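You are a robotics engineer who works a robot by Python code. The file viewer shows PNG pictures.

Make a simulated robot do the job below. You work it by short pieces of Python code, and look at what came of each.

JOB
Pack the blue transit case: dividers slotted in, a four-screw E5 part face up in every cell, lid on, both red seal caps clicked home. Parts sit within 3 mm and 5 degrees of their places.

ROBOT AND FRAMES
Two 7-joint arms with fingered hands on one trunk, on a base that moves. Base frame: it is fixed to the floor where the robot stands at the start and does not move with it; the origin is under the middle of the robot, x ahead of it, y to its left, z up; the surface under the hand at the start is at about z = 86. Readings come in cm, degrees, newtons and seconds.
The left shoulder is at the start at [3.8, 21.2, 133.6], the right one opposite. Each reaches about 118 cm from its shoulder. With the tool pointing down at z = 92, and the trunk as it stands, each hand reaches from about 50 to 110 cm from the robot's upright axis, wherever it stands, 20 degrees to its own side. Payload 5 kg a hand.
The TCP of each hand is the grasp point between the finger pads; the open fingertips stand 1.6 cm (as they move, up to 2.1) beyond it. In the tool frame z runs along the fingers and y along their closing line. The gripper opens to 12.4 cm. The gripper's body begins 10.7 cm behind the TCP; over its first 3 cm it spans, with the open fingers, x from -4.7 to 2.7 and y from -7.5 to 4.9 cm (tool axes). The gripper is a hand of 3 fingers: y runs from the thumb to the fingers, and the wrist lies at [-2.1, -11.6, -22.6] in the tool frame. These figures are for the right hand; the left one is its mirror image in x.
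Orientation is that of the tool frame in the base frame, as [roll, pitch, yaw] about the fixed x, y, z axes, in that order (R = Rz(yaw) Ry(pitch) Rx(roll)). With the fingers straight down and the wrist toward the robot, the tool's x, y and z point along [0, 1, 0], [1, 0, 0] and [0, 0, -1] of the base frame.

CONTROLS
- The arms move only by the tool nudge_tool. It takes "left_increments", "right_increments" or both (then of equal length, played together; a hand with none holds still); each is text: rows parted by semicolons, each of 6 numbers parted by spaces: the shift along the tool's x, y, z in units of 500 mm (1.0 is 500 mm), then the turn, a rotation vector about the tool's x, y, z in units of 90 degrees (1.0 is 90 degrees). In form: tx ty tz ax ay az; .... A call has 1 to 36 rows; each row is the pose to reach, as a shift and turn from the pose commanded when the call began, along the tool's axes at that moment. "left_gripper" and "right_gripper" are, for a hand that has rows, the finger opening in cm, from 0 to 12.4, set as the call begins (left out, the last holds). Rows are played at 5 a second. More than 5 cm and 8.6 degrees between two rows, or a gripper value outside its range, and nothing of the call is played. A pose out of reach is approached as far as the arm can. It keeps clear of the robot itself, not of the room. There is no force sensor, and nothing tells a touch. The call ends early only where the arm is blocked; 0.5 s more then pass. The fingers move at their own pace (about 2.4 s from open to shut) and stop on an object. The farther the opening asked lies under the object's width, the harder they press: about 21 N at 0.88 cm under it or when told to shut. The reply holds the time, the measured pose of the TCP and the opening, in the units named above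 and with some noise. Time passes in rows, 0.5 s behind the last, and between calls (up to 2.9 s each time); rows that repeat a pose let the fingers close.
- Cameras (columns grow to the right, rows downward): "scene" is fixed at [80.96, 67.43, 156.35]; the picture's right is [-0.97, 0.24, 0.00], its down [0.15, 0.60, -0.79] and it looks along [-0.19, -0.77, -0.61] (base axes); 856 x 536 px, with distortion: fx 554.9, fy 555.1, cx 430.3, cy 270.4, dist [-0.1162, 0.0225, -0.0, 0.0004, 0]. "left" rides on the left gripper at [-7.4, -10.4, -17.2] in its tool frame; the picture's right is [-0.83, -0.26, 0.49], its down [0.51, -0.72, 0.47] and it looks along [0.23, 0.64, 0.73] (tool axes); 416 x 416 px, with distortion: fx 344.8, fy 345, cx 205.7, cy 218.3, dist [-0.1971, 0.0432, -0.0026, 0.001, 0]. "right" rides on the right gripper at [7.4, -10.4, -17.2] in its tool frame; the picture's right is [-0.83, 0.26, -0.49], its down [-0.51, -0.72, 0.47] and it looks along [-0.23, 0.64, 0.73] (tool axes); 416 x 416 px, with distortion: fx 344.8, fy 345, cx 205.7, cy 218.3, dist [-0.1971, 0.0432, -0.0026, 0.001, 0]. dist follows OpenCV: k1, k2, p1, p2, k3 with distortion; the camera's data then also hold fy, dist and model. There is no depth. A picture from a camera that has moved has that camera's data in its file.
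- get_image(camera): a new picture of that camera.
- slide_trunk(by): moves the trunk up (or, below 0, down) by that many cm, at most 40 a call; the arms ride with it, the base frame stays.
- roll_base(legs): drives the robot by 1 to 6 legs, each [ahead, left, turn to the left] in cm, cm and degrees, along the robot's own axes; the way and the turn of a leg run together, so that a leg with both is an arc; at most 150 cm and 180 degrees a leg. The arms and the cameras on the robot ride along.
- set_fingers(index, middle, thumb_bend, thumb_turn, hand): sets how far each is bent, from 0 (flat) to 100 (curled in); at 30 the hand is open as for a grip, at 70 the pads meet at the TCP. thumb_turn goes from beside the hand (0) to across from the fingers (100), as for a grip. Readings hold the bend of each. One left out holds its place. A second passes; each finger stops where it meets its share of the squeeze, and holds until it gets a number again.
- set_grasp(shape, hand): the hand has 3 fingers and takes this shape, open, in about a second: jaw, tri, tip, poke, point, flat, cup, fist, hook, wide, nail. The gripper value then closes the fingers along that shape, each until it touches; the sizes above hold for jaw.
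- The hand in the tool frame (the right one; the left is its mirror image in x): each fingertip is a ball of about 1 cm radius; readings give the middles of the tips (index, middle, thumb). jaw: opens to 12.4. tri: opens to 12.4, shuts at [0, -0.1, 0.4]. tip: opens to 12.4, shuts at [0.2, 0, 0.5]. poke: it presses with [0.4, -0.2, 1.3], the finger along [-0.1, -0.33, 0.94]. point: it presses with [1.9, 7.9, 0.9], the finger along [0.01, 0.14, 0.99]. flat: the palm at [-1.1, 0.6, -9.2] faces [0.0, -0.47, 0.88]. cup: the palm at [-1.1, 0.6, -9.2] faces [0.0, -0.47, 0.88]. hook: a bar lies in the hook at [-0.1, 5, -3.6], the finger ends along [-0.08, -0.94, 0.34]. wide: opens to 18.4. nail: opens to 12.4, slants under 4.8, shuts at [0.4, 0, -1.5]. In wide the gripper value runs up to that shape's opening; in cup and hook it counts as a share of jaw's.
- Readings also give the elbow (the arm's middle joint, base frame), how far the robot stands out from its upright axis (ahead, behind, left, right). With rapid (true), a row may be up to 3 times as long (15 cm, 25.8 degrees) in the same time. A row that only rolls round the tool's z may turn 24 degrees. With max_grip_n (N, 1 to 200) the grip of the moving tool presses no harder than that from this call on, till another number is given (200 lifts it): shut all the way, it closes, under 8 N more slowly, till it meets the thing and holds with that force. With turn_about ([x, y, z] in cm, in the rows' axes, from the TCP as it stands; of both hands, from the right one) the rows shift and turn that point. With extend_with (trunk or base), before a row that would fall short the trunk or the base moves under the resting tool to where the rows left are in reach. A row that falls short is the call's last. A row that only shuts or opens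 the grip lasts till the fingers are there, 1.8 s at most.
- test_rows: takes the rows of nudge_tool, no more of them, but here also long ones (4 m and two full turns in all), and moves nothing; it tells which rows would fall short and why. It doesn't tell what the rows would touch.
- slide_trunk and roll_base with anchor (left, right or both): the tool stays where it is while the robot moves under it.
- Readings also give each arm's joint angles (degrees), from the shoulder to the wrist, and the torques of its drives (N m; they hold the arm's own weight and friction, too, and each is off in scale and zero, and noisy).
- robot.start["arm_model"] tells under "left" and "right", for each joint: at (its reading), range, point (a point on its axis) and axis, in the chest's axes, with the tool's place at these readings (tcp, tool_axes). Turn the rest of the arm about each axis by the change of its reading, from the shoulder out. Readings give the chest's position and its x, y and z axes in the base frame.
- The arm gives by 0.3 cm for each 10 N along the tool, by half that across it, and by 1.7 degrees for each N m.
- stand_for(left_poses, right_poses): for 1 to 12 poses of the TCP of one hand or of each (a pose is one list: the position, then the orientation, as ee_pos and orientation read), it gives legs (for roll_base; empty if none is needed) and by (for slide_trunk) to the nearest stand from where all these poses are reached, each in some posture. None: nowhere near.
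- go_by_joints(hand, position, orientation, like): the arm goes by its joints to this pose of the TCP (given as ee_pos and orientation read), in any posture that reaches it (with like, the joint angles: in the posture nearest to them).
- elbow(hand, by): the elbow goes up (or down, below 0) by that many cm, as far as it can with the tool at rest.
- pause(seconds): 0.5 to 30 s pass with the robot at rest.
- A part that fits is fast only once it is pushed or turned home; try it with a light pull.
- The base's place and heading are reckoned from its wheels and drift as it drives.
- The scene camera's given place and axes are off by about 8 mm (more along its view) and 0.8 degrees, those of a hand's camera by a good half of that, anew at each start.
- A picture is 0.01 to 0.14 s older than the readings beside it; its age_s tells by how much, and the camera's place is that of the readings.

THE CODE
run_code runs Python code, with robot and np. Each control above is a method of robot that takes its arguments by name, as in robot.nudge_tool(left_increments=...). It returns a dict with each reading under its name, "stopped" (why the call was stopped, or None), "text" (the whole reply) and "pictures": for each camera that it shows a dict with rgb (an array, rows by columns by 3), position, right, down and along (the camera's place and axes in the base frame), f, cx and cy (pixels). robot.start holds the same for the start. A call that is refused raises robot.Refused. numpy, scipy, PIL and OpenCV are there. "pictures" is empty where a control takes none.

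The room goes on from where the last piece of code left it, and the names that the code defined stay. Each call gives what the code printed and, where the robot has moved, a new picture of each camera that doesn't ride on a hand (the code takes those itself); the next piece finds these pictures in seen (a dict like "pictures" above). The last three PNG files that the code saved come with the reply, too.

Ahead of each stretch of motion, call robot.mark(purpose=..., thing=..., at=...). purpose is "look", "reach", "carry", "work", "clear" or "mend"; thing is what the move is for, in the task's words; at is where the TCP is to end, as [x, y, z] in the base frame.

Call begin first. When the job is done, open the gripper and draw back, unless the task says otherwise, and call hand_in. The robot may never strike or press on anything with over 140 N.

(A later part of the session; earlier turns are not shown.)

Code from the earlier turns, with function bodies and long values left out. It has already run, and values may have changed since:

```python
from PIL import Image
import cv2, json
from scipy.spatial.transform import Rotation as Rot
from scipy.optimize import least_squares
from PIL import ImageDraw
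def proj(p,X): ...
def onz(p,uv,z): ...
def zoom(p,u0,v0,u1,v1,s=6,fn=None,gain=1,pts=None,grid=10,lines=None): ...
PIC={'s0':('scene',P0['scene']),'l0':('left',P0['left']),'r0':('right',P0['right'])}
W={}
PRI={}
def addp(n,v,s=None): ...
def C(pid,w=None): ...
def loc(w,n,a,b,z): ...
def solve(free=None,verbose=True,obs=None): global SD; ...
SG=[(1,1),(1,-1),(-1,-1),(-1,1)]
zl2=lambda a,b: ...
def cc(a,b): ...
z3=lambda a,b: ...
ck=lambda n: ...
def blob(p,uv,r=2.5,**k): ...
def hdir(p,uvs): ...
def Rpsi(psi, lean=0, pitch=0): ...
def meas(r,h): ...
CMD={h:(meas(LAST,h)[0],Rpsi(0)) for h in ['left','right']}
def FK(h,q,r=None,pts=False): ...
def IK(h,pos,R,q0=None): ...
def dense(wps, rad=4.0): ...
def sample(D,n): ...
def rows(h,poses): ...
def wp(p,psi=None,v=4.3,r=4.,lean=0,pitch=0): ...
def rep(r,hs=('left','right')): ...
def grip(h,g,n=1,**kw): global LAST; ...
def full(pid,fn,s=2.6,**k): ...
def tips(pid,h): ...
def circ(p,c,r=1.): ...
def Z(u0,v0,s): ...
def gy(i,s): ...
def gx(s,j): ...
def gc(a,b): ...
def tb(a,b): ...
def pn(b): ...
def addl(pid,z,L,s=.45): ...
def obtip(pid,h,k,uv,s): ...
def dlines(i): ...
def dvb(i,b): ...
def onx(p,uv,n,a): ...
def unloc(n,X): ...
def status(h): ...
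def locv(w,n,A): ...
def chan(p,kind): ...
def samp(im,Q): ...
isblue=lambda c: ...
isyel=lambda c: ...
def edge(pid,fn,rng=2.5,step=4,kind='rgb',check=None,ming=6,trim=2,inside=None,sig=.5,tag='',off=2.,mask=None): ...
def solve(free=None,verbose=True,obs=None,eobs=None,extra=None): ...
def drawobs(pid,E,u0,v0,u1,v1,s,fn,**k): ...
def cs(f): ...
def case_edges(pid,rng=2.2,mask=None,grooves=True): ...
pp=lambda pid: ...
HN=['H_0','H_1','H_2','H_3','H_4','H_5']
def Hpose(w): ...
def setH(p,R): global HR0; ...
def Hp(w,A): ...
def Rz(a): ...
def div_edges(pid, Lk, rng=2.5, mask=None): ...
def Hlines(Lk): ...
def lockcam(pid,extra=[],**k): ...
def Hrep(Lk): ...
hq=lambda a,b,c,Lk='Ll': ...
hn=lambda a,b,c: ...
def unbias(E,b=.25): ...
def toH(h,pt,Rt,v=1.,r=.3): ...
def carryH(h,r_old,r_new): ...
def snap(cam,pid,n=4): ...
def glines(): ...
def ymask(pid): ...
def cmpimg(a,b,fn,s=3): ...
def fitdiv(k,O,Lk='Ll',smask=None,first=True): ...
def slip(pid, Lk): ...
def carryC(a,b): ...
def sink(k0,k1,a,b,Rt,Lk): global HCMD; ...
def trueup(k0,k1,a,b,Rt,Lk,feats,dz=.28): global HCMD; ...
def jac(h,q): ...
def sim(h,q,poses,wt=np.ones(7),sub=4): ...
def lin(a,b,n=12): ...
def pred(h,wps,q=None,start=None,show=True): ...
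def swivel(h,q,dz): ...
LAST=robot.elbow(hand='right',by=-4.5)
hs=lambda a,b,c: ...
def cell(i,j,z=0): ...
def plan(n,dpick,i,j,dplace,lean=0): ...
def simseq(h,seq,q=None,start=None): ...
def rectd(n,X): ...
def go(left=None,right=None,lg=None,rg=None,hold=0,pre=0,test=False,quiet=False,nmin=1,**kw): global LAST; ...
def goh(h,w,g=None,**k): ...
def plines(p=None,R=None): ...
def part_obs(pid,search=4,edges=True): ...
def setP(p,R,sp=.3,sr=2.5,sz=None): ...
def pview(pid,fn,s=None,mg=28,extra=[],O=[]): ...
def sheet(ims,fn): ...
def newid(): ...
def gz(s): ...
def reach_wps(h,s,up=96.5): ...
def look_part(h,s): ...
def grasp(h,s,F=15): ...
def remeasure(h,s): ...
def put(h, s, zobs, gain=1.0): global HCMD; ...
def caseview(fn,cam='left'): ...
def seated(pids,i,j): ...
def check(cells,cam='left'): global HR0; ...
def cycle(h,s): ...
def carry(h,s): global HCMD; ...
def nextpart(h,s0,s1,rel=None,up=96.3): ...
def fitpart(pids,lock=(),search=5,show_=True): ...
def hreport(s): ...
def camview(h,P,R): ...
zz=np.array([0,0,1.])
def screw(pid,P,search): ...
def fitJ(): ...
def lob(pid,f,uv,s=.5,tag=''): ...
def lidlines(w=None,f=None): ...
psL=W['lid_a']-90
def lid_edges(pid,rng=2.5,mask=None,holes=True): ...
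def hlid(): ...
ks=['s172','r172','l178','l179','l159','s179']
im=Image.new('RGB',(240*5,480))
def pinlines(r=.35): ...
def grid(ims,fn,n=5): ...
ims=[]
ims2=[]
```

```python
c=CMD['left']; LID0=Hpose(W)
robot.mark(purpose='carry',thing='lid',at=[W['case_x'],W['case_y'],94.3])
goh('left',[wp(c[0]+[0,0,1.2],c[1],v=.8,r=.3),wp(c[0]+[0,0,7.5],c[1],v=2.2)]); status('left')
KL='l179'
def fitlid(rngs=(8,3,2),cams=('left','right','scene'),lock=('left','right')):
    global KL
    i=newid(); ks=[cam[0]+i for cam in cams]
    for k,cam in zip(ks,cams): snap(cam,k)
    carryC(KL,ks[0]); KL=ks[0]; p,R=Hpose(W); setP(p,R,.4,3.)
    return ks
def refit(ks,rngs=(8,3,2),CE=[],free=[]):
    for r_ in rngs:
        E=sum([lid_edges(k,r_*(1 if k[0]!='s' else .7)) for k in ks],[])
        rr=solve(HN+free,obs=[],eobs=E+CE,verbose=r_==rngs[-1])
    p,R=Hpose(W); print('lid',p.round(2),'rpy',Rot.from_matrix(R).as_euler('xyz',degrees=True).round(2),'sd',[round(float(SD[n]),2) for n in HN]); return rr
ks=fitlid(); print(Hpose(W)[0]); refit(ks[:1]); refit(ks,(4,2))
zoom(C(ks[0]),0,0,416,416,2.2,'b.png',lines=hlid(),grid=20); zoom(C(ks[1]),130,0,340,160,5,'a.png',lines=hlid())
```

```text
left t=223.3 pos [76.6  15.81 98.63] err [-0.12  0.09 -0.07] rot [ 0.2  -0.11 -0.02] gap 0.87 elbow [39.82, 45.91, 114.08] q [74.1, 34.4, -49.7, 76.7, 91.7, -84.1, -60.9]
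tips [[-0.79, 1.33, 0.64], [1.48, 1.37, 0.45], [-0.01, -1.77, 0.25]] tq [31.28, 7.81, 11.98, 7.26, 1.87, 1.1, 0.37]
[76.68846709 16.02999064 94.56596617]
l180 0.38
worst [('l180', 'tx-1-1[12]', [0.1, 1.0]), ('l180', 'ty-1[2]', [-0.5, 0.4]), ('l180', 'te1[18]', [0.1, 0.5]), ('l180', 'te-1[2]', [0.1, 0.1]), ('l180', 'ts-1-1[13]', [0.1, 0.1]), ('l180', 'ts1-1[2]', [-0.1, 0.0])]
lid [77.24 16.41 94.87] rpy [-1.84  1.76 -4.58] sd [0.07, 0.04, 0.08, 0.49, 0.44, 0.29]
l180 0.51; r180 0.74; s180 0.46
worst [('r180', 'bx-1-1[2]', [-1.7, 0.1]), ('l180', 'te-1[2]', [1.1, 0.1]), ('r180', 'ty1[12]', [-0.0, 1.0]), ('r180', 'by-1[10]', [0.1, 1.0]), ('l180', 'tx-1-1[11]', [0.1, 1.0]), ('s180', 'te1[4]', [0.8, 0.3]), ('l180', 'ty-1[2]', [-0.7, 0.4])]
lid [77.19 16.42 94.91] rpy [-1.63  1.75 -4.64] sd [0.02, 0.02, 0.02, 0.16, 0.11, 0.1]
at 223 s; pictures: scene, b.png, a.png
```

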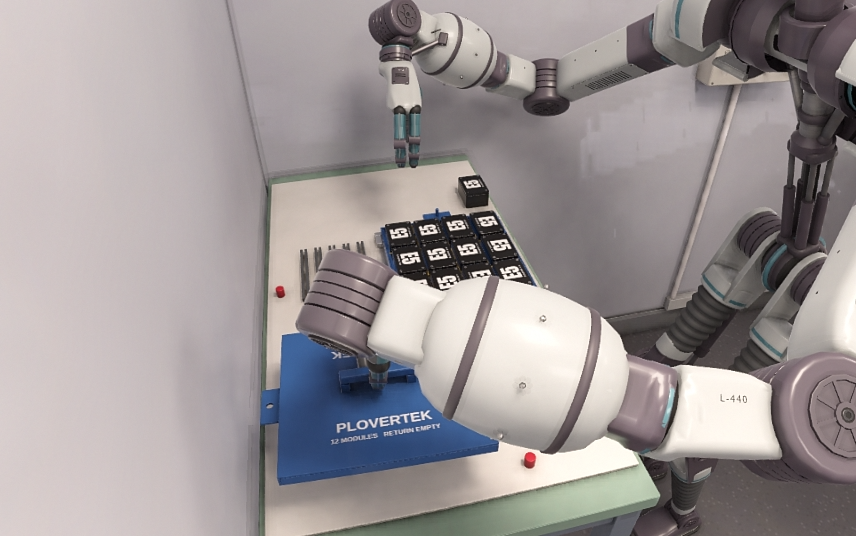

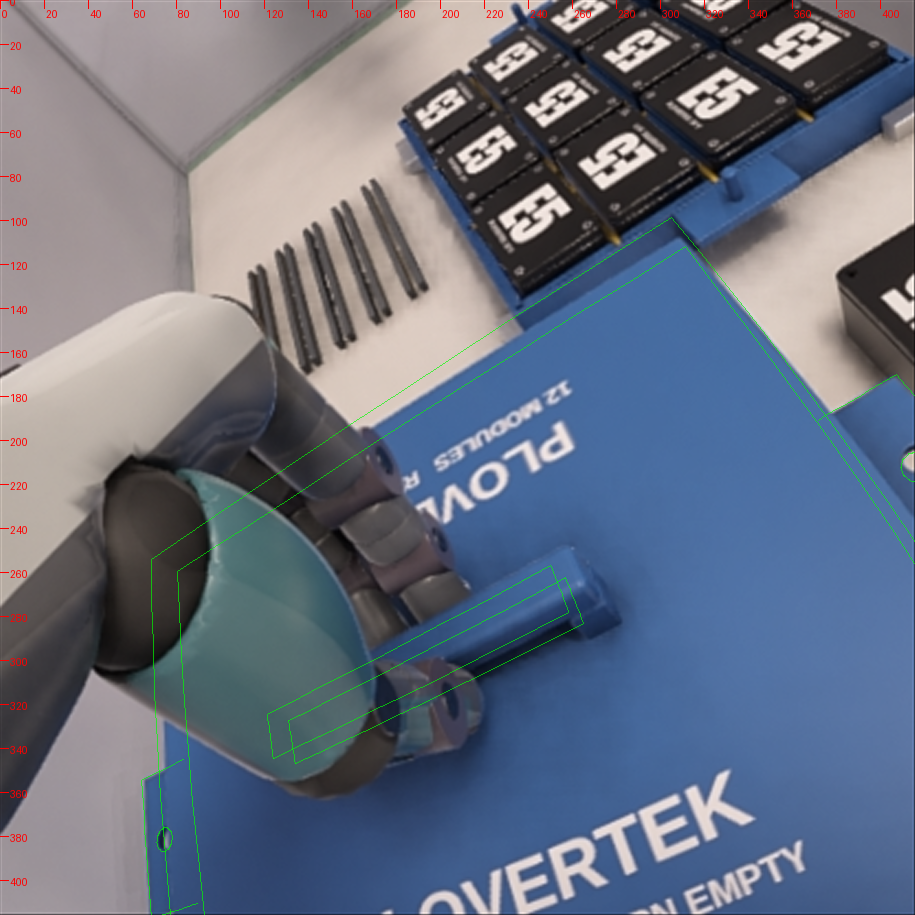

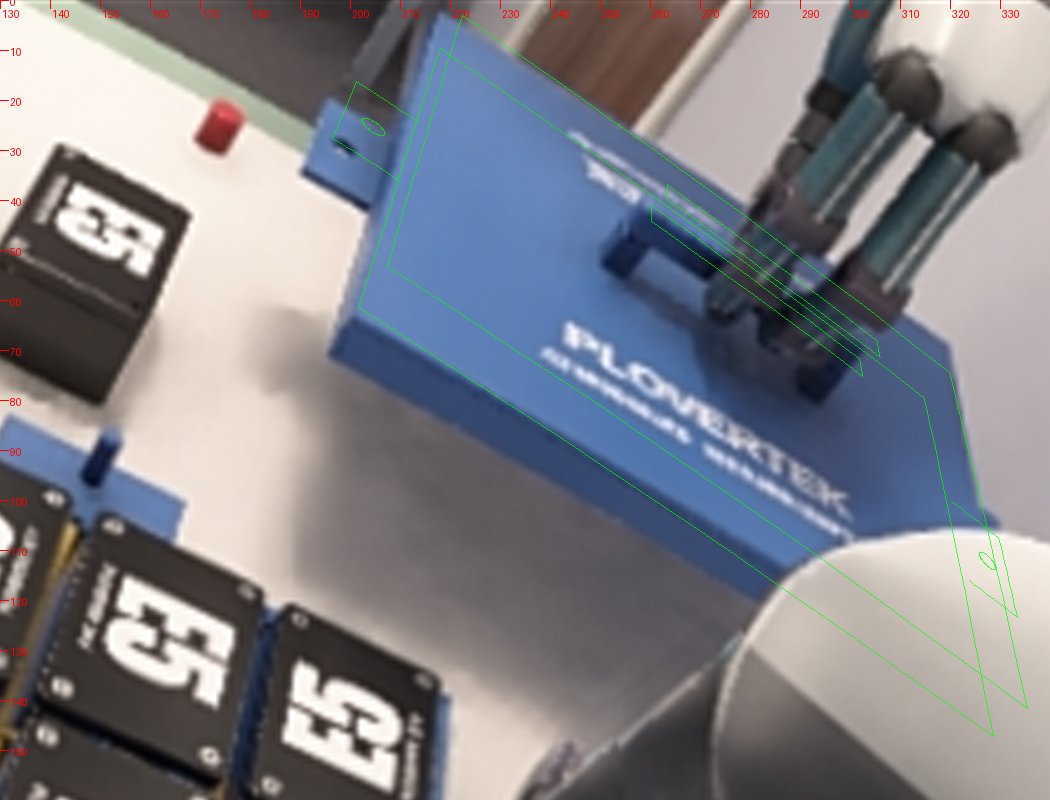

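```python
TS=20.
def lidtex(pid,pose):
    a=np.arange(-14,14,1/TS); A,B=np.meshgrid(a,a); X=pose[0]+np.stack([A,B,0*A+W['lH']],-1)@pose[1].T
    u=proj(C(pid),X).astype(np.float32); return cv2.remap(C(pid)['rgb'][...,0].astype(np.float32),u[...,0],u[...,1],cv2.INTER_CUBIC)
TEX={k:lidtex(k,LID0) for k in ('s172','l178','l159','r172')}
im=np.concatenate([np.clip(t,0,255) for t in TEX.values()],1).astype(np.uint8); Image.fromarray(im).resize((im.shape[1]*3//4,im.shape[0]*3//4)).save('tex.png')
m=TEX['s172']>170; m[:40]=m[-40:]=0; m[:,:40]=m[:,-40:]=0
r_=np.where(m.any(1))[0]; print(np.split(r_/TS-14,np.where(np.diff(r_)>1)[0]+1)[0][[0,-1]],[g[[0,-1]].round(2) for g in np.split(r_/TS-14,np.where(np.diff(r_)>1)[0]+1)], (np.where(m.any(0))[0][[0,-1]]/TS-14))
```

```text
[-9.2 -8.5] [array([-9.2, -8.5]), array([-7.55, -6.1 ]), array([5.85, 7.35]), array([8.25, 8.95])] [-7.  7.]
at 223 s; pictures: tex.png
```

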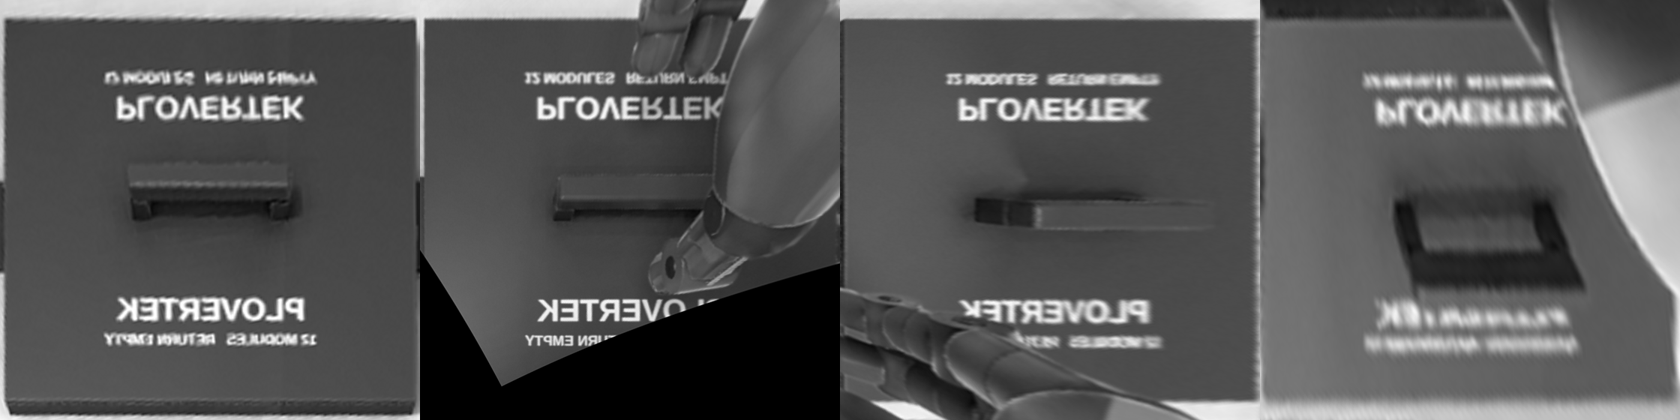

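```python
from scipy.ndimage import gaussian_filter, map_coordinates
def texat(pid,pose,z):
    a=np.arange(-280,281)/TS; A,B=np.meshgrid(a,a); X=pose[0]+np.stack([A,B,0*A+z],-1)@pose[1].T
    u=proj(C(pid),X).astype(np.float32); return cv2.remap(C(pid)['rgb'][...,0].astype(np.float32),u[...,0],u[...,1],cv2.INTER_CUBIC)
def peak(r):
    i,j=np.unravel_index(r.argmax(),r.shape)
    if not(0<i<r.shape[0]-1 and 0<j<r.shape[1]-1): return None
    f=lambda a,b,c:.5*(a-c)/(a-2*b+c)
    return np.array([j+f(*r[i,j-1:j+2])-(r.shape[1]-1)/2,i+f(*r[i-1:i+2,j])-(r.shape[0]-1)/2]),r[i,j]
for z_ in (1.55,1.69,1.8):
    T=texat('s172',LID0,z_); t=T[280+100:280+195,280-150:280+150]; F=T[::-1,::-1][280+90:280+205,280-160:280+160]
    print(z_,peak(cv2.matchTemplate(F,t,cv2.TM_CCOEFF_NORMED)))
    for k in ('l178','l159','r172'):
        T2=texat(k,LID0,z_); t=T[280-195:280-110,280-150:280-20]; print('   ',k,peak(cv2.matchTemplate(T2[280-205:280-100,280-160:280-10],t,cv2.TM_CCOEFF_NORMED)))
```

```text
1.55 (array([0.04050627, 8.90039805]), np.float32(0.96421385))
    l178 (array([1.45602053, 0.8549705 ]), np.float32(0.96800977))
    l159 (array([7.02556681, 3.95226916]), np.float32(0.961679))
    r172 None
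1.69 (array([-0.0996491 ,  4.64772791]), np.float32(0.96175426))
    l178 (array([0.71017751, 0.53553885]), np.float32(0.96816546))
    l159 (array([3.1424637 , 2.07318463]), np.float32(0.9632045))
    r172 (array([0.76231246, 5.23635292]), np.float32(0.9117012))
1.8 (array([-0.22774608,  1.2986612 ]), np.float32(0.9618187))
    l178 (array([0.1220495, 0.2902931]), np.float32(0.9725583))
    l159 (array([0.08472921, 0.6009303 ]), np.float32(0.9609946))
    r172 (array([-0.58809713, -0.33516136]), np.float32(0.9105937))
at 223 s; pictures: none, as the robot has not moved
```

```python
ZT=1.82
T=texat('s172',LID0,ZT); TT=T.copy(); TT[:280]=T[::-1,::-1][:280]
def lid_obs(pid,rng=.6,thr=.85):
    T2=texat(pid,Hpose(W),ZT); O=[]; m=int(rng*TS); pose=Hpose(W)
    for sb in (1,-1):
        for a in (-5.4,-3.2,-1.05,1.05,3.2,5.4):
            for b,hb in ((6.68,1.1),(8.7,.65)):
                i,j=int(round(280+sb*b*TS)),int(round(280+a*TS)); h_,w_=int(hb*TS),int(1.5*TS)
                t=TT[i-h_:i+h_+1,j-w_:j+w_+1]; F=T2[i-h_-m:i+h_+m+1,j-w_-m:j+w_+m+1]
                if b>8 and PIC[pid][0]!='left': continue
                pk=peak(cv2.matchTemplate(F,t,cv2.TM_CCOEFF_NORMED))
                if pk is None or pk[1]<thr: continue
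                A=np.array([(j-280)/TS,(i-280)/TS,ZT]); uv=proj(C(pid),Hp(W,A+np.r_[pk[0]/TS,0]))
                O.append((pid,lambda w,A=A:Hp(w,A),uv,.35,f't{a}{sb*b}'))
    return O
def refit(ks,rngs=(1.2,.4),CE=[],free=[],er=1.8):
    for r_ in rngs:
        O=sum([lid_obs(k,r_) for k in ks],[]); solve(HN+free,obs=O,eobs=CE,verbose=False)
    E=sum([lid_edges(k,er*(1 if k[0]!='s' else .8)) for k in ks],[]); E=[e for e in E if len(e[2])>=4]
    rr=solve(HN+free,obs=O,eobs=E+CE); print({k:(sum(o[0]==k for o in O),[e[6] for e in E if e[0]==k]) for k in ks})
    p,R=Hpose(W); print('lid',p.round(2),'rpy',Rot.from_matrix(R).as_euler('xyz',degrees=True).round(2),'sd',[round(float(SD[n]),2) for n in HN]); return rr
setP([76.69,16.03,94.5],Rz(W['lid_a']),.5,3); refit(ks,free=pp(ks[0]))
zoom(C(ks[0]),0,0,416,416,2.2,'b.png',lines=hlid(),grid=20); zoom(C(ks[1]),130,0,340,160,5,'a.png',lines=hlid())
```

```text
l180 0.14; r180 0.27; s180 0.16
worst [('r180', 't-5.4-6.68', [0.6, 0.1]), ('r180', 't5.4-6.68', [0.5, -0.0]), ('s180', 'ts11[5]', [-0.1, 0.5]), ('r180', 't-3.2-6.68', [0.5, 0.1]), ('r180', 'te-1[4]', [-0.3, 0.3]), ('r180', 'ty1[15]', [-0.1, 0.3]), ('l180', 't-1.05-8.7', [-0.2, 0.2])]
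{'l180': (8, ['te1', 'ty-1', 'tx-1-1', 'ts-1-1']), 'r180': (3, ['ty1', 'by-1', 'fy-1', 'te-1', 'ts-11', 'ts-1-1']), 's180': (6, ['by1', 'fy1', 'tx11', 'tx1-1', 'te1', 'ts11', 'ts1-1'])}
lid [76.74 16.18 94.62] rpy [ 1.81 -0.76 -3.04] sd [0.01, 0.02, 0.02, 0.09, 0.08, 0.07]
at 223 s; pictures: b.png, a.png
```

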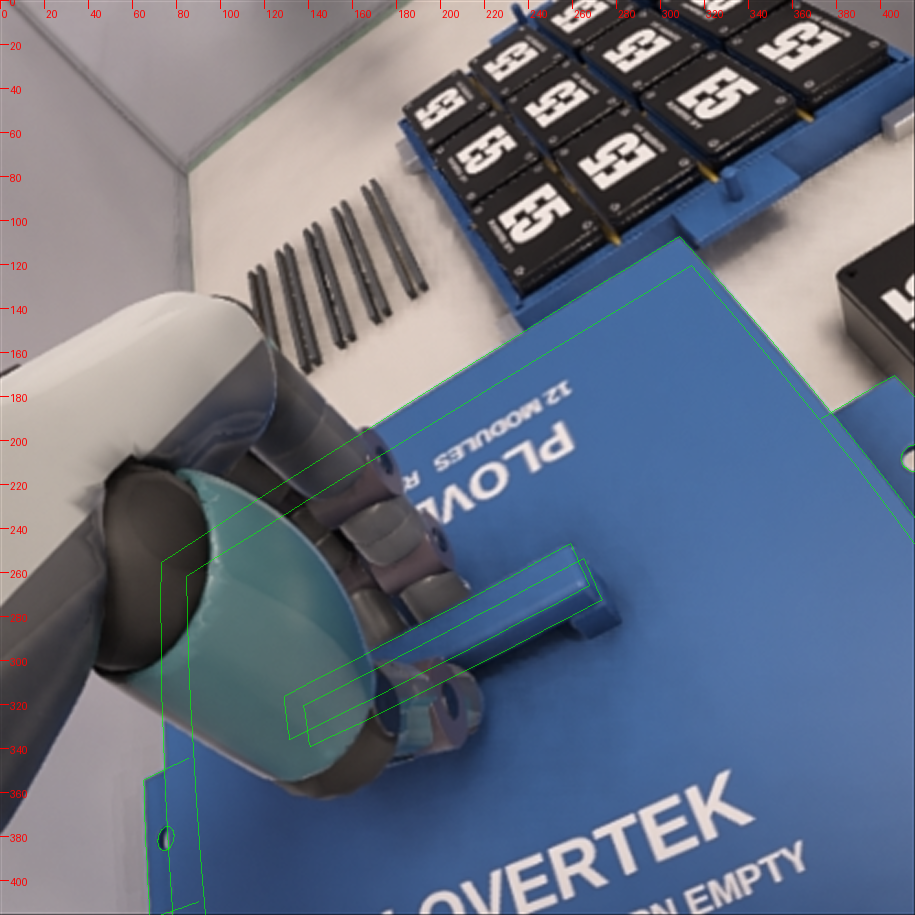

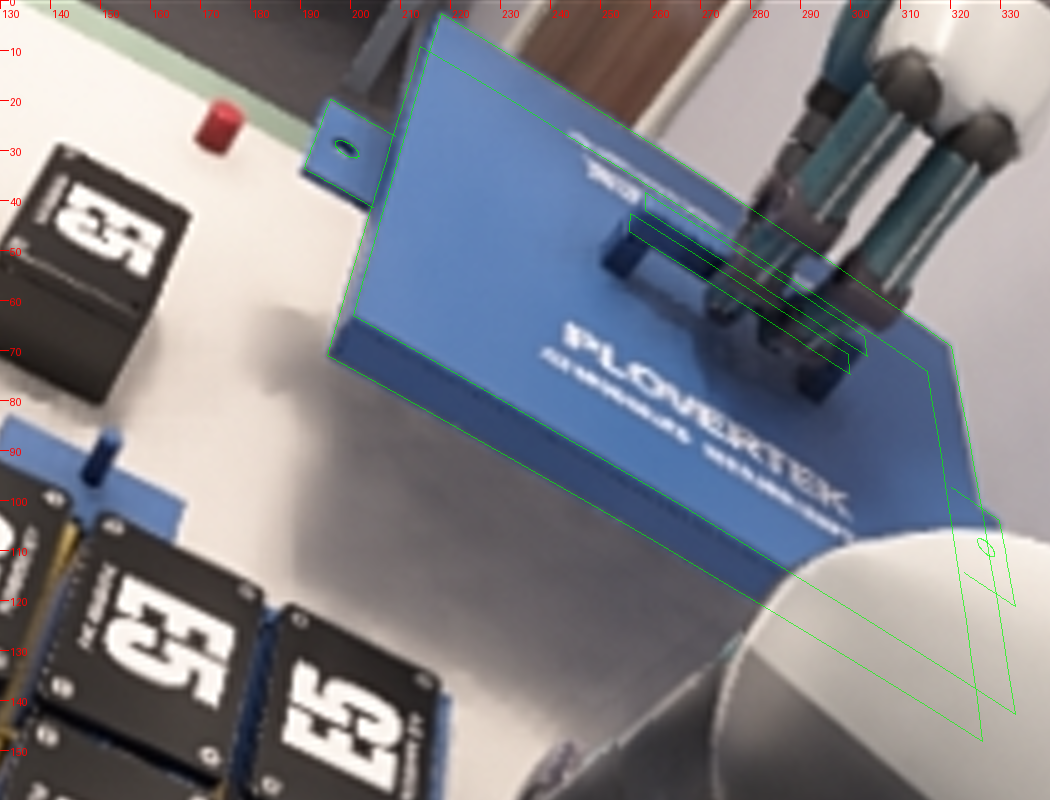

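```python
HCMD=CMD['left']; RT=Rz(W['case_a']+90); CC=np.array([W['case_x'],W['case_y'],0]); c=CMD['left']
t=toH('left',CC+zz*92.7,RT)
mid=wp([67.5,2,99.2],psL+30,v=3.2,r=6)
w=[mid,wp([t[0][0],t[0][1],99.2],t[1],v=3.2,r=1.8),wp(t[0],t[1],v=1.2)]
pred('left',w); goh('left',w,nmin=20); status('left'); print(LAST['stands out'])
ks=fitlid(); print(Hpose(W)[0],ks); refit(ks,free=pp(ks[0]))
zoom(C(ks[0]),0,0,416,416,2.2,'b.png',lines=hlid()+pinlines(),grid=20); zoom(C(ks[1]),0,0,300,360,3,'a.png',lines=hlid()+pinlines(),grid=20)
```

```text
left 19 rows; q end [  60.    9.  -65.  114.    9. -107.   68.] margins [ 97.  31.  82.  27.  73.   7. 104.] elbow end [ 38.  25. 100.] y 25..47 zmin 100; wrist end [ 45. -15. 119.] xmax 78 ymin -15 err 0.0
left t=227.8 pos [ 56.95 -17.43  96.9 ] err [-0.05 -0.04  0.11] rot [ 0.28  0.1  -0.13] gap 0.87 elbow [39.81, 25.76, 102.2] q [63.5, 9.5, -68.0, 113.7, 12.3, -107.0, 71.6]
tips [[-0.79, 1.33, 0.64], [1.48, 1.37, 0.45], [-0.01, -1.77, 0.25]] tq [23.07, -6.78, 9.47, 9.42, -1.61, 1.35, 0.27]
[66.9, 26.0, 34.2, 65.6]
[ 56.69672939 -17.26371205  92.60602821] ['l181', 'r181', 's181']
l181 0.13; r181 0.27; s181 0.20
worst [('r181', 'ty-1[13]', [0.3, 0.8]), ('r181', 'fx-11[18]', [0.7, 0.2]), ('r181', 'te-1[21]', [-0.3, 0.6]), ('r181', 'bx-11[10]', [-0.5, 0.1]), ('r181', 'bx-1-1[14]', [-0.4, 0.4]), ('r181', 'fx-1-1[21]', [0.4, 0.1]), ('r181', 't-5.46.68', [0.4, -0.1])]
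{'l181': (8, ['te1', 'ty-1', 'tx-1-1', 'ts-1-1']), 'r181': (11, ['ty1', 'tx11', 'tx1-1', 'te1', 'ty-1', 'bx-11', 'fx-11', 'bx-1-1', 'fx-1-1', 'te-1', 'ts-11', 'ts-1-1']), 's181': (12, ['ty1', 'bx11', 'bx1-1', 'fx1-1', 'te1', 'by-1', 'tx-1-1'])}
lid [ 56.88 -17.2   92.6 ] rpy [-0.3  -0.88 89.41] sd [0.01, 0.01, 0.01, 0.06, 0.07, 0.04]
at 228 s; pictures: scene, b.png, a.png
```

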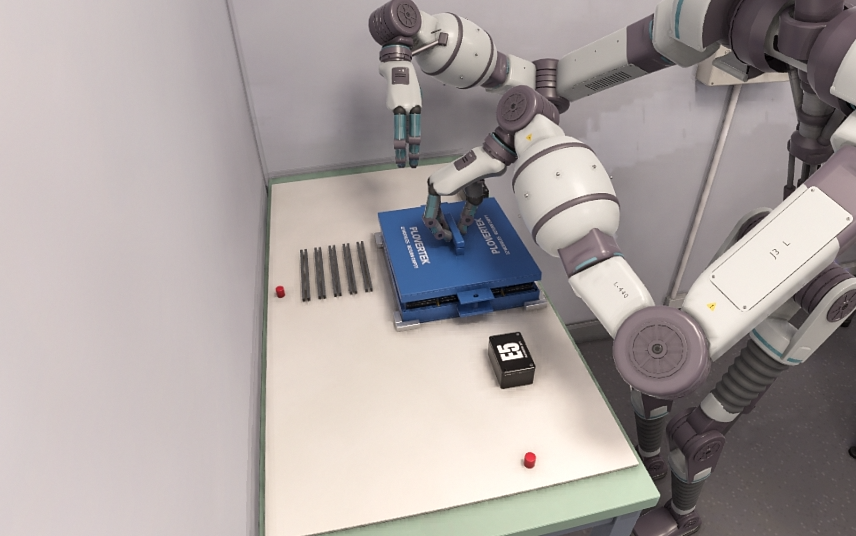

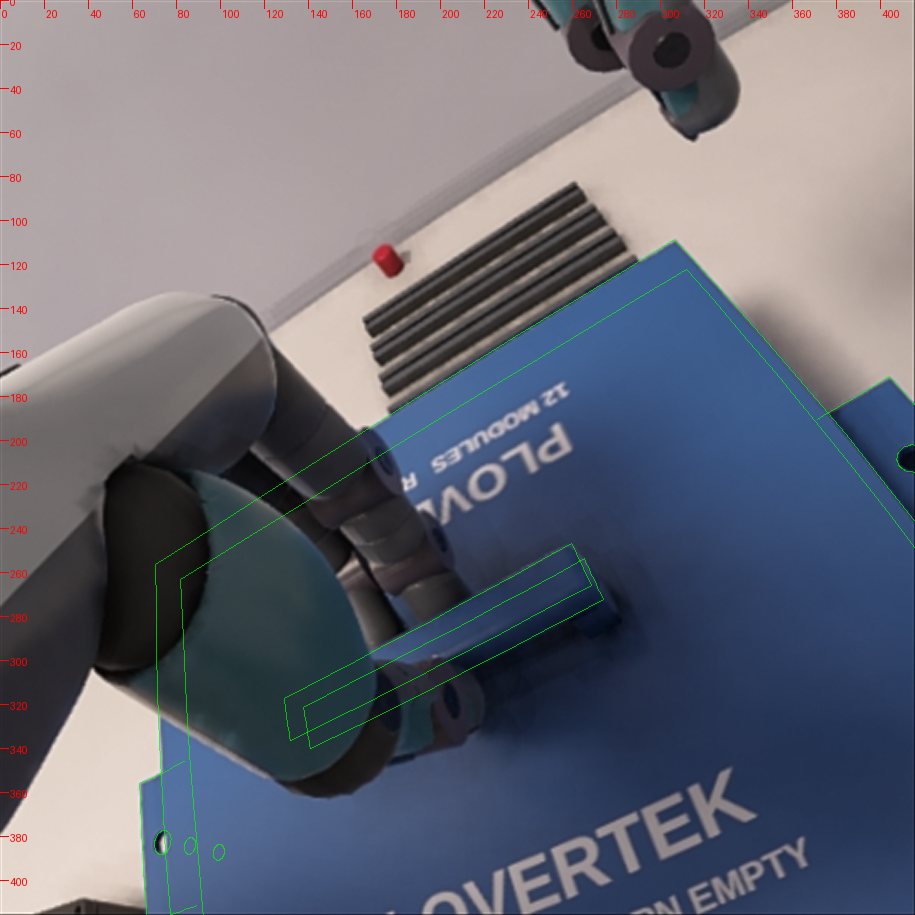

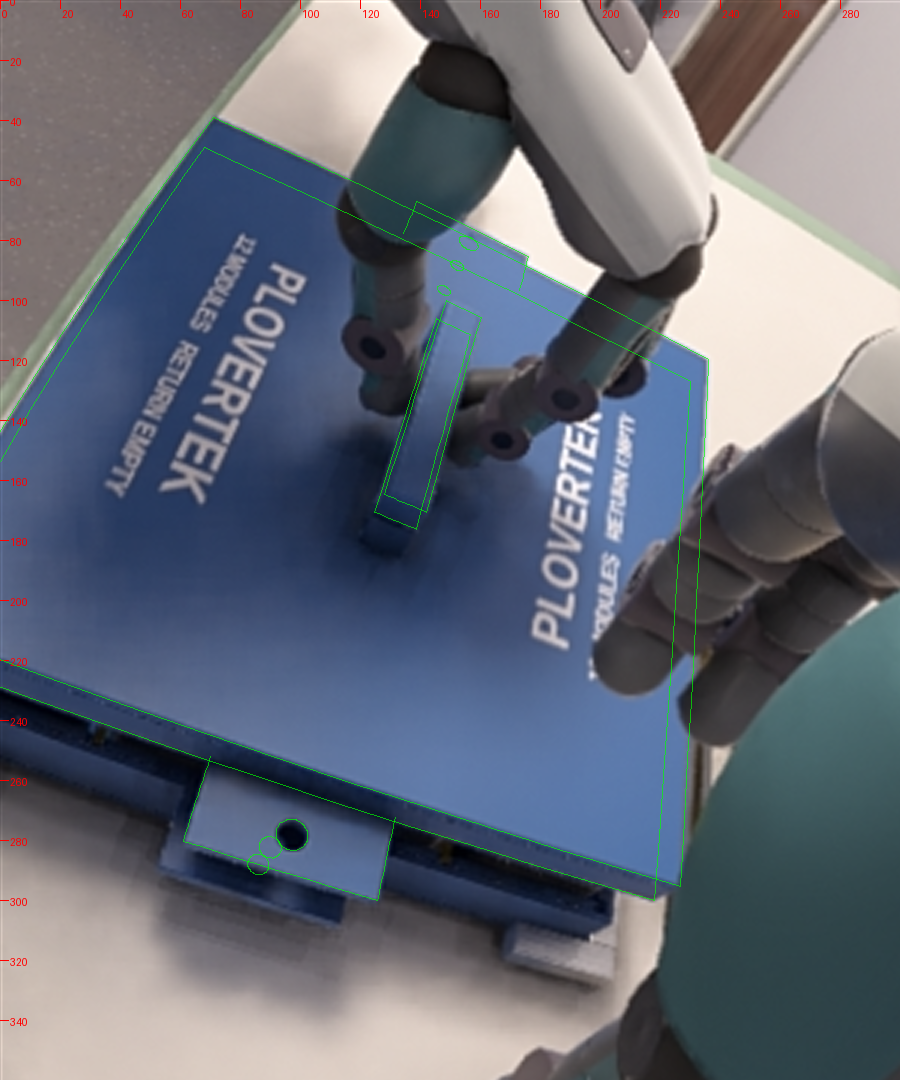

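```python
def gradim(pid):
    a=gaussian_filter(C(pid)['rgb'].astype(float),(.7,.7,0)); a=np.log(a+15); g=np.sqrt((np.gradient(a,axis=0)**2+np.gradient(a,axis=1)**2).sum(-1)); return np.sqrt(g).astype(np.float32)
def staticobs(ref,pid,pts,h=7,m=4,thr=.6):
    A,B=gradim(ref),gradim(pid); O=[]
    for u,v,z_ in pts:
        pk=peak(cv2.matchTemplate(B[v-h-m:v+h+m+1,u-h-m:u+h+m+1],A[v-h:v+h+1,u-h:u+h+1],cv2.TM_CCOEFF_NORMED))
        print((u,v),None if pk is None else (pk[0].round(2),round(float(pk[1]),2)),end='; ')
        if pk and pk[1]>thr: X=onz(C(ref),(u,v),z_); O.append((pid,lambda w,X=X:X,np.array([u,v])+pk[0],.25,'st'))
    print(); return O
RS=[(170,314,88),(202,324,88),(113,304,90.15),(56,289,90.15),(97,12,87),(292,86,87),(338,340,86),(30,104,86)]
def lidreport():
    for s_,nm in ((1,'left'),(-1,'right')): print(nm,'hole - pin',(Hp(W,[s_*W['pin'],0,0])-loc(W,'case',0,s_*W['pin'],W['zc'])).round(2))
    print('corner heights over rim',[round(float(Hp(W,[a*13.7,b*12.7,0])[2]-W['zc']),2) for a,b in SG])
def lidmeas(ks):
    SO=staticobs('r176',ks[1],RS[:4]+RS[5:6]); solve(pp(ks[1]),obs=SO,eobs=[],verbose=False)
    O=sum([lid_obs(k,.8) for k in ks],[]); solve(HN+pp(ks[0]),obs=O,eobs=[],verbose=False)
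    O=sum([lid_obs(k,.4) for k in ks],[]); E=sum([lid_edges(k,1.8*(1 if k[0]!='s' else .8)) for k in ks],[]); E=[e for e in E if len(e[2])>=4]
    solve(HN+pp(ks[0])+pp(ks[1]),obs=O+SO,eobs=E); p,R=Hpose(W); print('lid',p.round(2),'rot err',np.degrees(Rot.from_matrix(R@RT.T).as_rotvec()).round(2)); lidreport()
    ims=[]
    for k,b,m in ((ks[1],-1,30),(ks[2],1,22),(ks[0],1,22)):
        q=proj(C(k),loc(W,'case',0,b*W['pin'],91.5)); ims.append(zoom(C(k),q[0]-m,q[1]-m,q[0]+m,q[1]+m,270/m,lines=pinlines()+hlid()[4:],gain=1.6))
    grid(ims,'a.png')
lidmeas(ks)
```

```text
(170, 314) (array([0.26, 0.19]), 0.74); (202, 324) (array([-1.14,  0.  ]), 0.78); (113, 304) (array([-0.91,  0.94]), 0.4); (56, 289) (array([-0.3 , -0.08]), 0.36); (292, 86) None; 
l181 0.16; r181 0.28; s181 0.14
worst [('r181', 'st', [1.0, 0.1]), ('r181', 'fx-11[18]', [0.8, 0.2]), ('r181', 'te-1[21]', [-0.3, 0.6]), ('r181', 'bx-11[10]', [-0.6, 0.1]), ('l181', 't-1.05-8.7', [-0.3, 0.4]), ('r181', 'bx-1-1[14]', [-0.4, 0.3]), ('r181', 'ty-1[11]', [0.3, 0.4])]
lid [ 56.89 -17.27  92.55] rot err [ 0.78 -0.3   0.8 ]
left hole - pin [0.01 0.17 2.61]
right hole - pin [0.44 0.17 2.19]
corner heights over rim [2.52, 2.65, 2.27, 2.15]
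at 228 s; pictures: a.png
```

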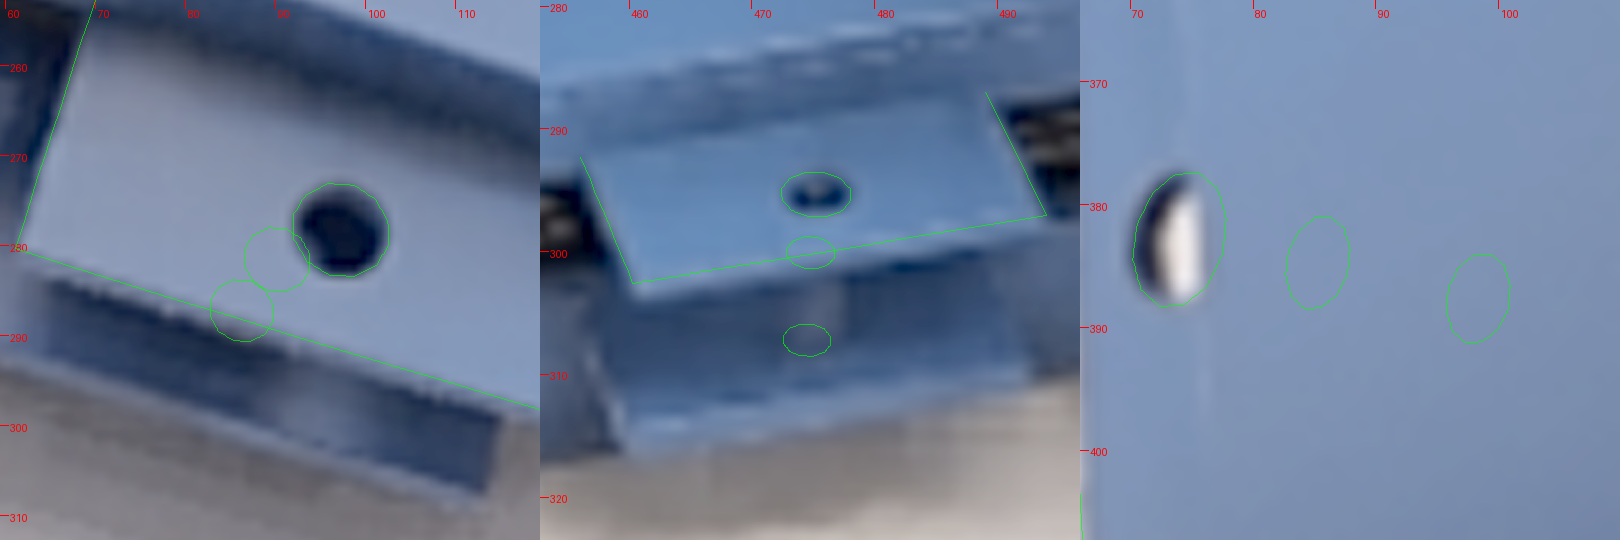

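```python
HCMD=CMD['left']; t=toH('left',CC+zz*92.05,RT,v=.4)
goh('left',[t],nmin=2); ks=fitlid(); lidmeas(ks)
```

```text
left t=228.9 pos [ 56.64 -17.44  96.24] err [-0.16  0.07 -0.05] rot [-0.03  0.12  0.06] gap 0.88 elbow [39.47, 26.1, 101.72] q [62.8, 10.0, -67.8, 114.0, 12.5, -105.5, 71.5]
(170, 314) (array([ 0.59, -0.01]), 0.58); (202, 324) (array([-0.11,  0.01]), 0.89); (113, 304) None; (56, 289) None; (292, 86) (array([-2.91, -0.07]), 0.24); 
l182 0.15; r182 0.26; s182 0.12
worst [('r182', 'ty-1[7]', [0.3, 0.7]), ('r182', 'fx-11[17]', [0.7, 0.2]), ('r182', 'te1[10]', [-0.3, 0.5]), ('r182', 'te-1[22]', [-0.2, 0.6]), ('r182', 'bx-1-1[13]', [-0.5, 0.2]), ('r182', 'bx-11[9]', [-0.5, 0.2]), ('l182', 't-1.05-8.7', [-0.4, 0.3])]
lid [ 56.61 -17.46  91.98] rot err [-0.42  0.1  -0.05]
left hole - pin [-0.05 -0.02  1.72]
right hole - pin [-0.07 -0.02  1.94]
corner heights over rim [1.75, 1.71, 1.91, 1.95]
at 229 s; pictures: scene, a.png
```

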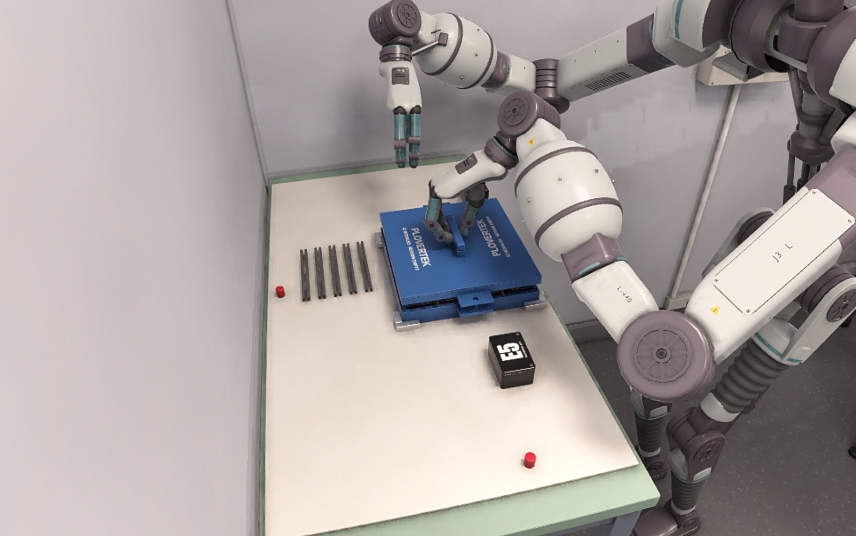

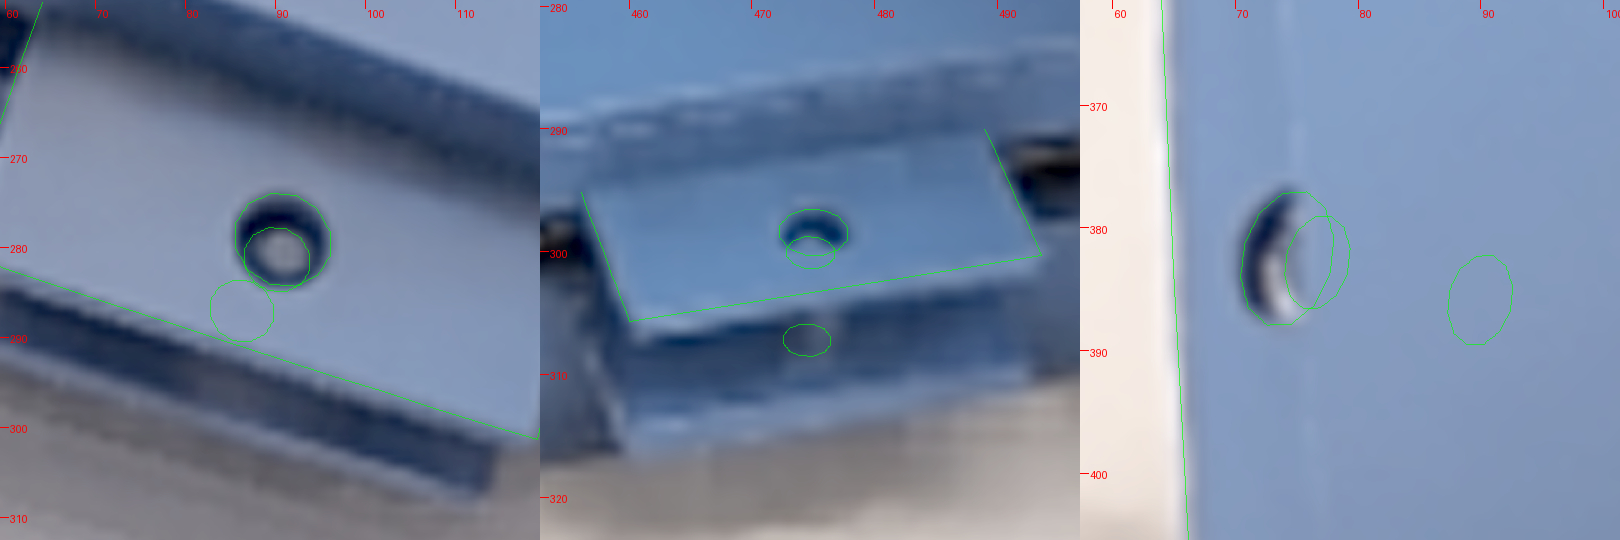

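```python
c=CMD['left']; P=c[0]+[.03,0,-1.95]
goh('left',[wp(P,c[1],v=.4)]); status('left'); ks=fitlid(); lidmeas(ks)
```

```text
left t=230.1 pos [ 56.81 -17.45  94.44] err [-0.02  0.06  0.1 ] rot [-0.04  0.02  0.06] gap 0.9 elbow [38.66, 26.62, 101.06] q [61.6, 10.4, -68.6, 113.1, 11.3, -103.7, 71.7]
tips [[-0.79, 1.33, 0.64], [1.58, 1.53, 0.38], [-0.01, -1.77, 0.25]] tq [21.1, -6.45, 9.23, 8.72, -1.15, 1.2, 0.33]
(170, 314) (array([0.51, 0.25]), 0.55); (202, 324) (array([0.15, 0.01]), 0.95); (113, 304) (array([ 0.11, -0.18]), 0.91); (56, 289) (array([ 0.09, -0.48]), 0.82); (292, 86) None; 
l183 0.17; r183 0.26; s183 0.20
worst [('s183', 'by-1[8]', [-0.2, 0.8]), ('r183', 'bx-1-1[5]', [-0.8, 0.4]), ('r183', 'te-1[21]', [0.8, 0.1]), ('r183', 't-5.46.68', [0.5, -0.3]), ('r183', 't-3.26.68', [0.4, -0.3]), ('l183', 't-1.05-8.7', [-0.4, 0.4]), ('r183', 't-1.056.68', [0.4, -0.3])]
lid [ 56.68 -17.47  90.21] rot err [-0.04 -0.02 -0.25]
left hole - pin [ 0.08 -0.03  0.04]
right hole - pin [-0.05 -0.03  0.07]
corner heights over rim [0.04, 0.05, 0.07, 0.06]
at 230 s; pictures: scene, a.png
```

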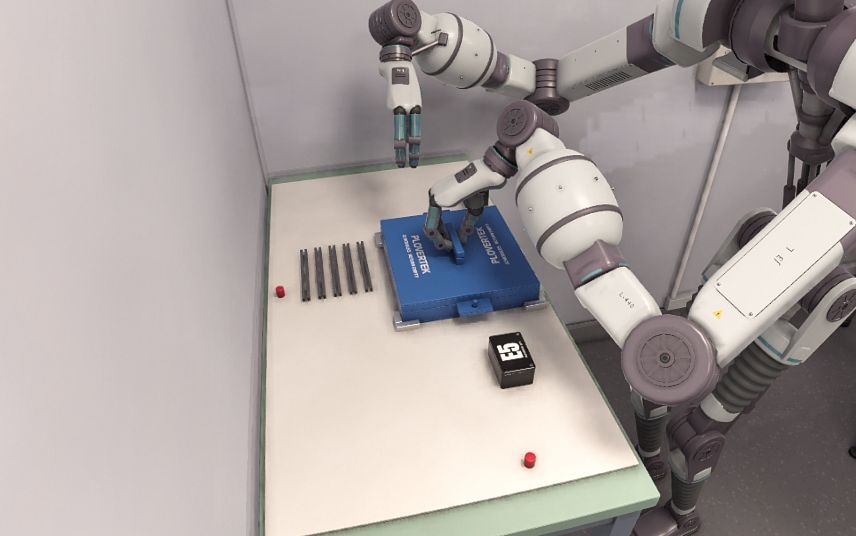

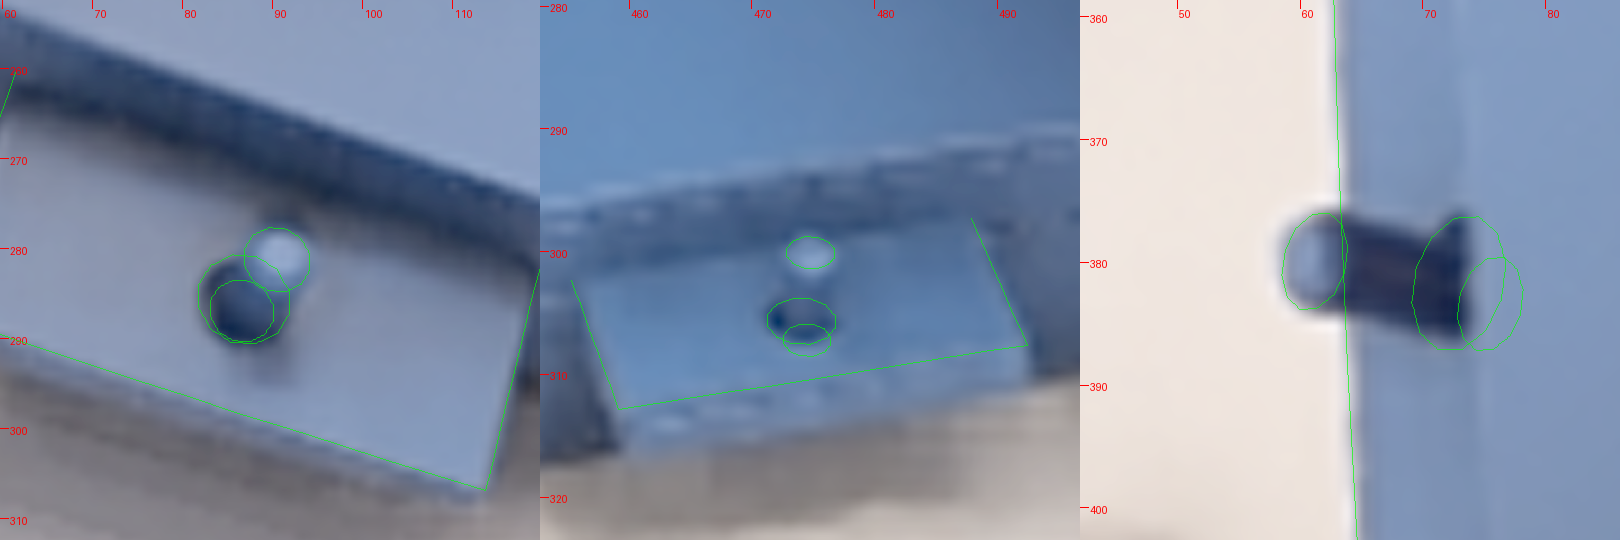

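```python
def redness(pid):
    a=C(pid)['rgb'].astype(float); return a[...,0]-a[...,1:].mean(-1)
def capcontour(pid,P,rad=2.2):
    p=C(pid); q=proj(p,P); sc=p['f']/np.linalg.norm(np.array(P)-p['position']); m=rad*sc; S=6
    U,V=np.meshgrid(np.arange(q[0]-m,q[0]+m,1/S),np.arange(q[1]-m,q[1]+m,1/S))
    a=cv2.remap(p['rgb'].astype(np.float32),U.astype(np.float32),V.astype(np.float32),cv2.INTER_LINEAR)
    r=a[...,0]-a[...,1:].mean(-1); core=(r>45)&(a[...,0]>1.7*a[...,1])
    if core.sum()<50: return None
    n,lab,st,_=cv2.connectedComponentsWithStats(core.astype(np.uint8)); core=lab==1+st[1:,4].argmax()
    # local half level between cap and background
    from scipy.ndimage import grey_dilation,grey_erosion,binary_dilation
    hi=grey_dilation(r,size=(3*S,3*S)); lo=grey_erosion(r,size=(4*S,4*S))
    msk=((r>(hi+lo)/2)|cv2.erode(core.astype(np.uint8),np.ones((S+3,S+3))).astype(bool))&binary_dilation(core,iterations=int(1.5*S))
    cs_,_=cv2.findContours(msk.astype(np.uint8),cv2.RETR_EXTERNAL,cv2.CHAIN_APPROX_NONE); c_=max(cs_,key=len)[::5,0]
    return np.c_[U[0,c_[:,0]],V[c_[:,1],0]]
def cyl(base,ax,r,h,n=24,ch=.1):
    ax=np.array(ax,float); ax/=np.linalg.norm(ax); e1=np.cross(ax,[0,1,0.]); e1/=np.linalg.norm(e1); e2=np.cross(ax,e1); an=np.linspace(0,2*np.pi,n+1)
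    ring=lambda r,z:np.array(base)+ax*z+r*(np.cos(an)[:,None]*e1+np.sin(an)[:,None]*e2)
    return [ring(r,0),ring(r,h-ch),ring(r-ch,h)]
def hulld(p,X,pts):
    q=proj(p,X); h=cv2.convexHull(q.astype(np.float32),returnPoints=False)[:,0]; q=q[h]; d=np.roll(q,-1,0)-q; n=np.c_[d[:,1],-d[:,0]]; n/=np.linalg.norm(n,axis=1)[:,None]+1e-9
    n*=np.sign(((q-q.mean(0))*n).sum(1))[:,None]; return ((pts[:,None]-q[None])*n[None]).sum(-1).max(1)
def fitcap(pids,P,free='xyrh',r=.75,h=1.6,ax=(0,0,1),fn=None,keep=None,fs=.4):
    CT={k:capcontour(k,np.array(P)+[0,0,.8]) for k in pids}; CT={k:(v if keep is None else v[keep(k,v)]) for k,v in CT.items() if v is not None}
    x0=dict(x=P[0],y=P[1],z=P[2],r=r,h=h,a=ax[0],b=ax[1])
    def geo(x): d=dict(x0); d.update(zip(free,x)); return d,cyl([d['x'],d['y'],d['z']],[d['a'],d['b'],1],d['r'],d['h'])
    def res(x):
        d,L=geo(x); X=np.concatenate(L); return np.concatenate([hulld(C(k),X,v) for k,v in CT.items()]+[[(d[n]-x0[n])/(.3 if n in 'ab' else 1) for n in free]])
    s_=least_squares(res,[x0[n] for n in free],loss='cauchy',f_scale=fs); d,L=geo(s_.x); X=np.concatenate(L)
    print({n:round(float(v),2) for n,v in d.items()},{k:round(float(np.median(np.abs(hulld(C(k),X,v)))),2) for k,v in CT.items()})
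    if fn:
        ims=[]
        for k,v in CT.items():
            p=C(k); q=proj(p,X.mean(0)); m=2.6*p['f']/np.linalg.norm(X.mean(0)-p['position']); S=210/m; im=zoom(p,q[0]-m,q[1]-m,q[0]+m,q[1]+m,S,lines=L+pinlines(),gain=1.3).resize((420,420)); dr=ImageDraw.Draw(im)
            for u in v: a,b=(u-q+m)*S; dr.ellipse([a-1,b-1,a+1,b+1],fill=(255,255,0))
            ims.append(im)
        grid(ims,fn,4)
    return d
print(onz(C('s183'),(529.7,456.5),88.68))
cap2=fitcap(['s183','s172','r172','r176'],[57,28.5,W['zt']],fn='a.png')
cap1=fitcap(['s183','l165','l183','l1'],[91.03,-18.2,W['zt']],fn='b.png')
```

```text
[58.06316582 27.86030384 88.68      ]
{'x': 58.01, 'y': 27.89, 'z': 87.06, 'r': 0.72, 'h': 1.77, 'a': 0.0, 'b': 0.0} {'s183': 0.2, 's172': 0.2, 'r172': 0.11, 'r176': 0.18}
{'x': 90.64, 'y': -18.18, 'z': 87.06, 'r': 0.74, 'h': 1.82, 'a': 0.0, 'b': 0.0} {'s183': 1.39, 'l165': 0.16, 'l183': 0.62, 'l1': 0.54}
at 230 s; pictures: a.png, b.png
```

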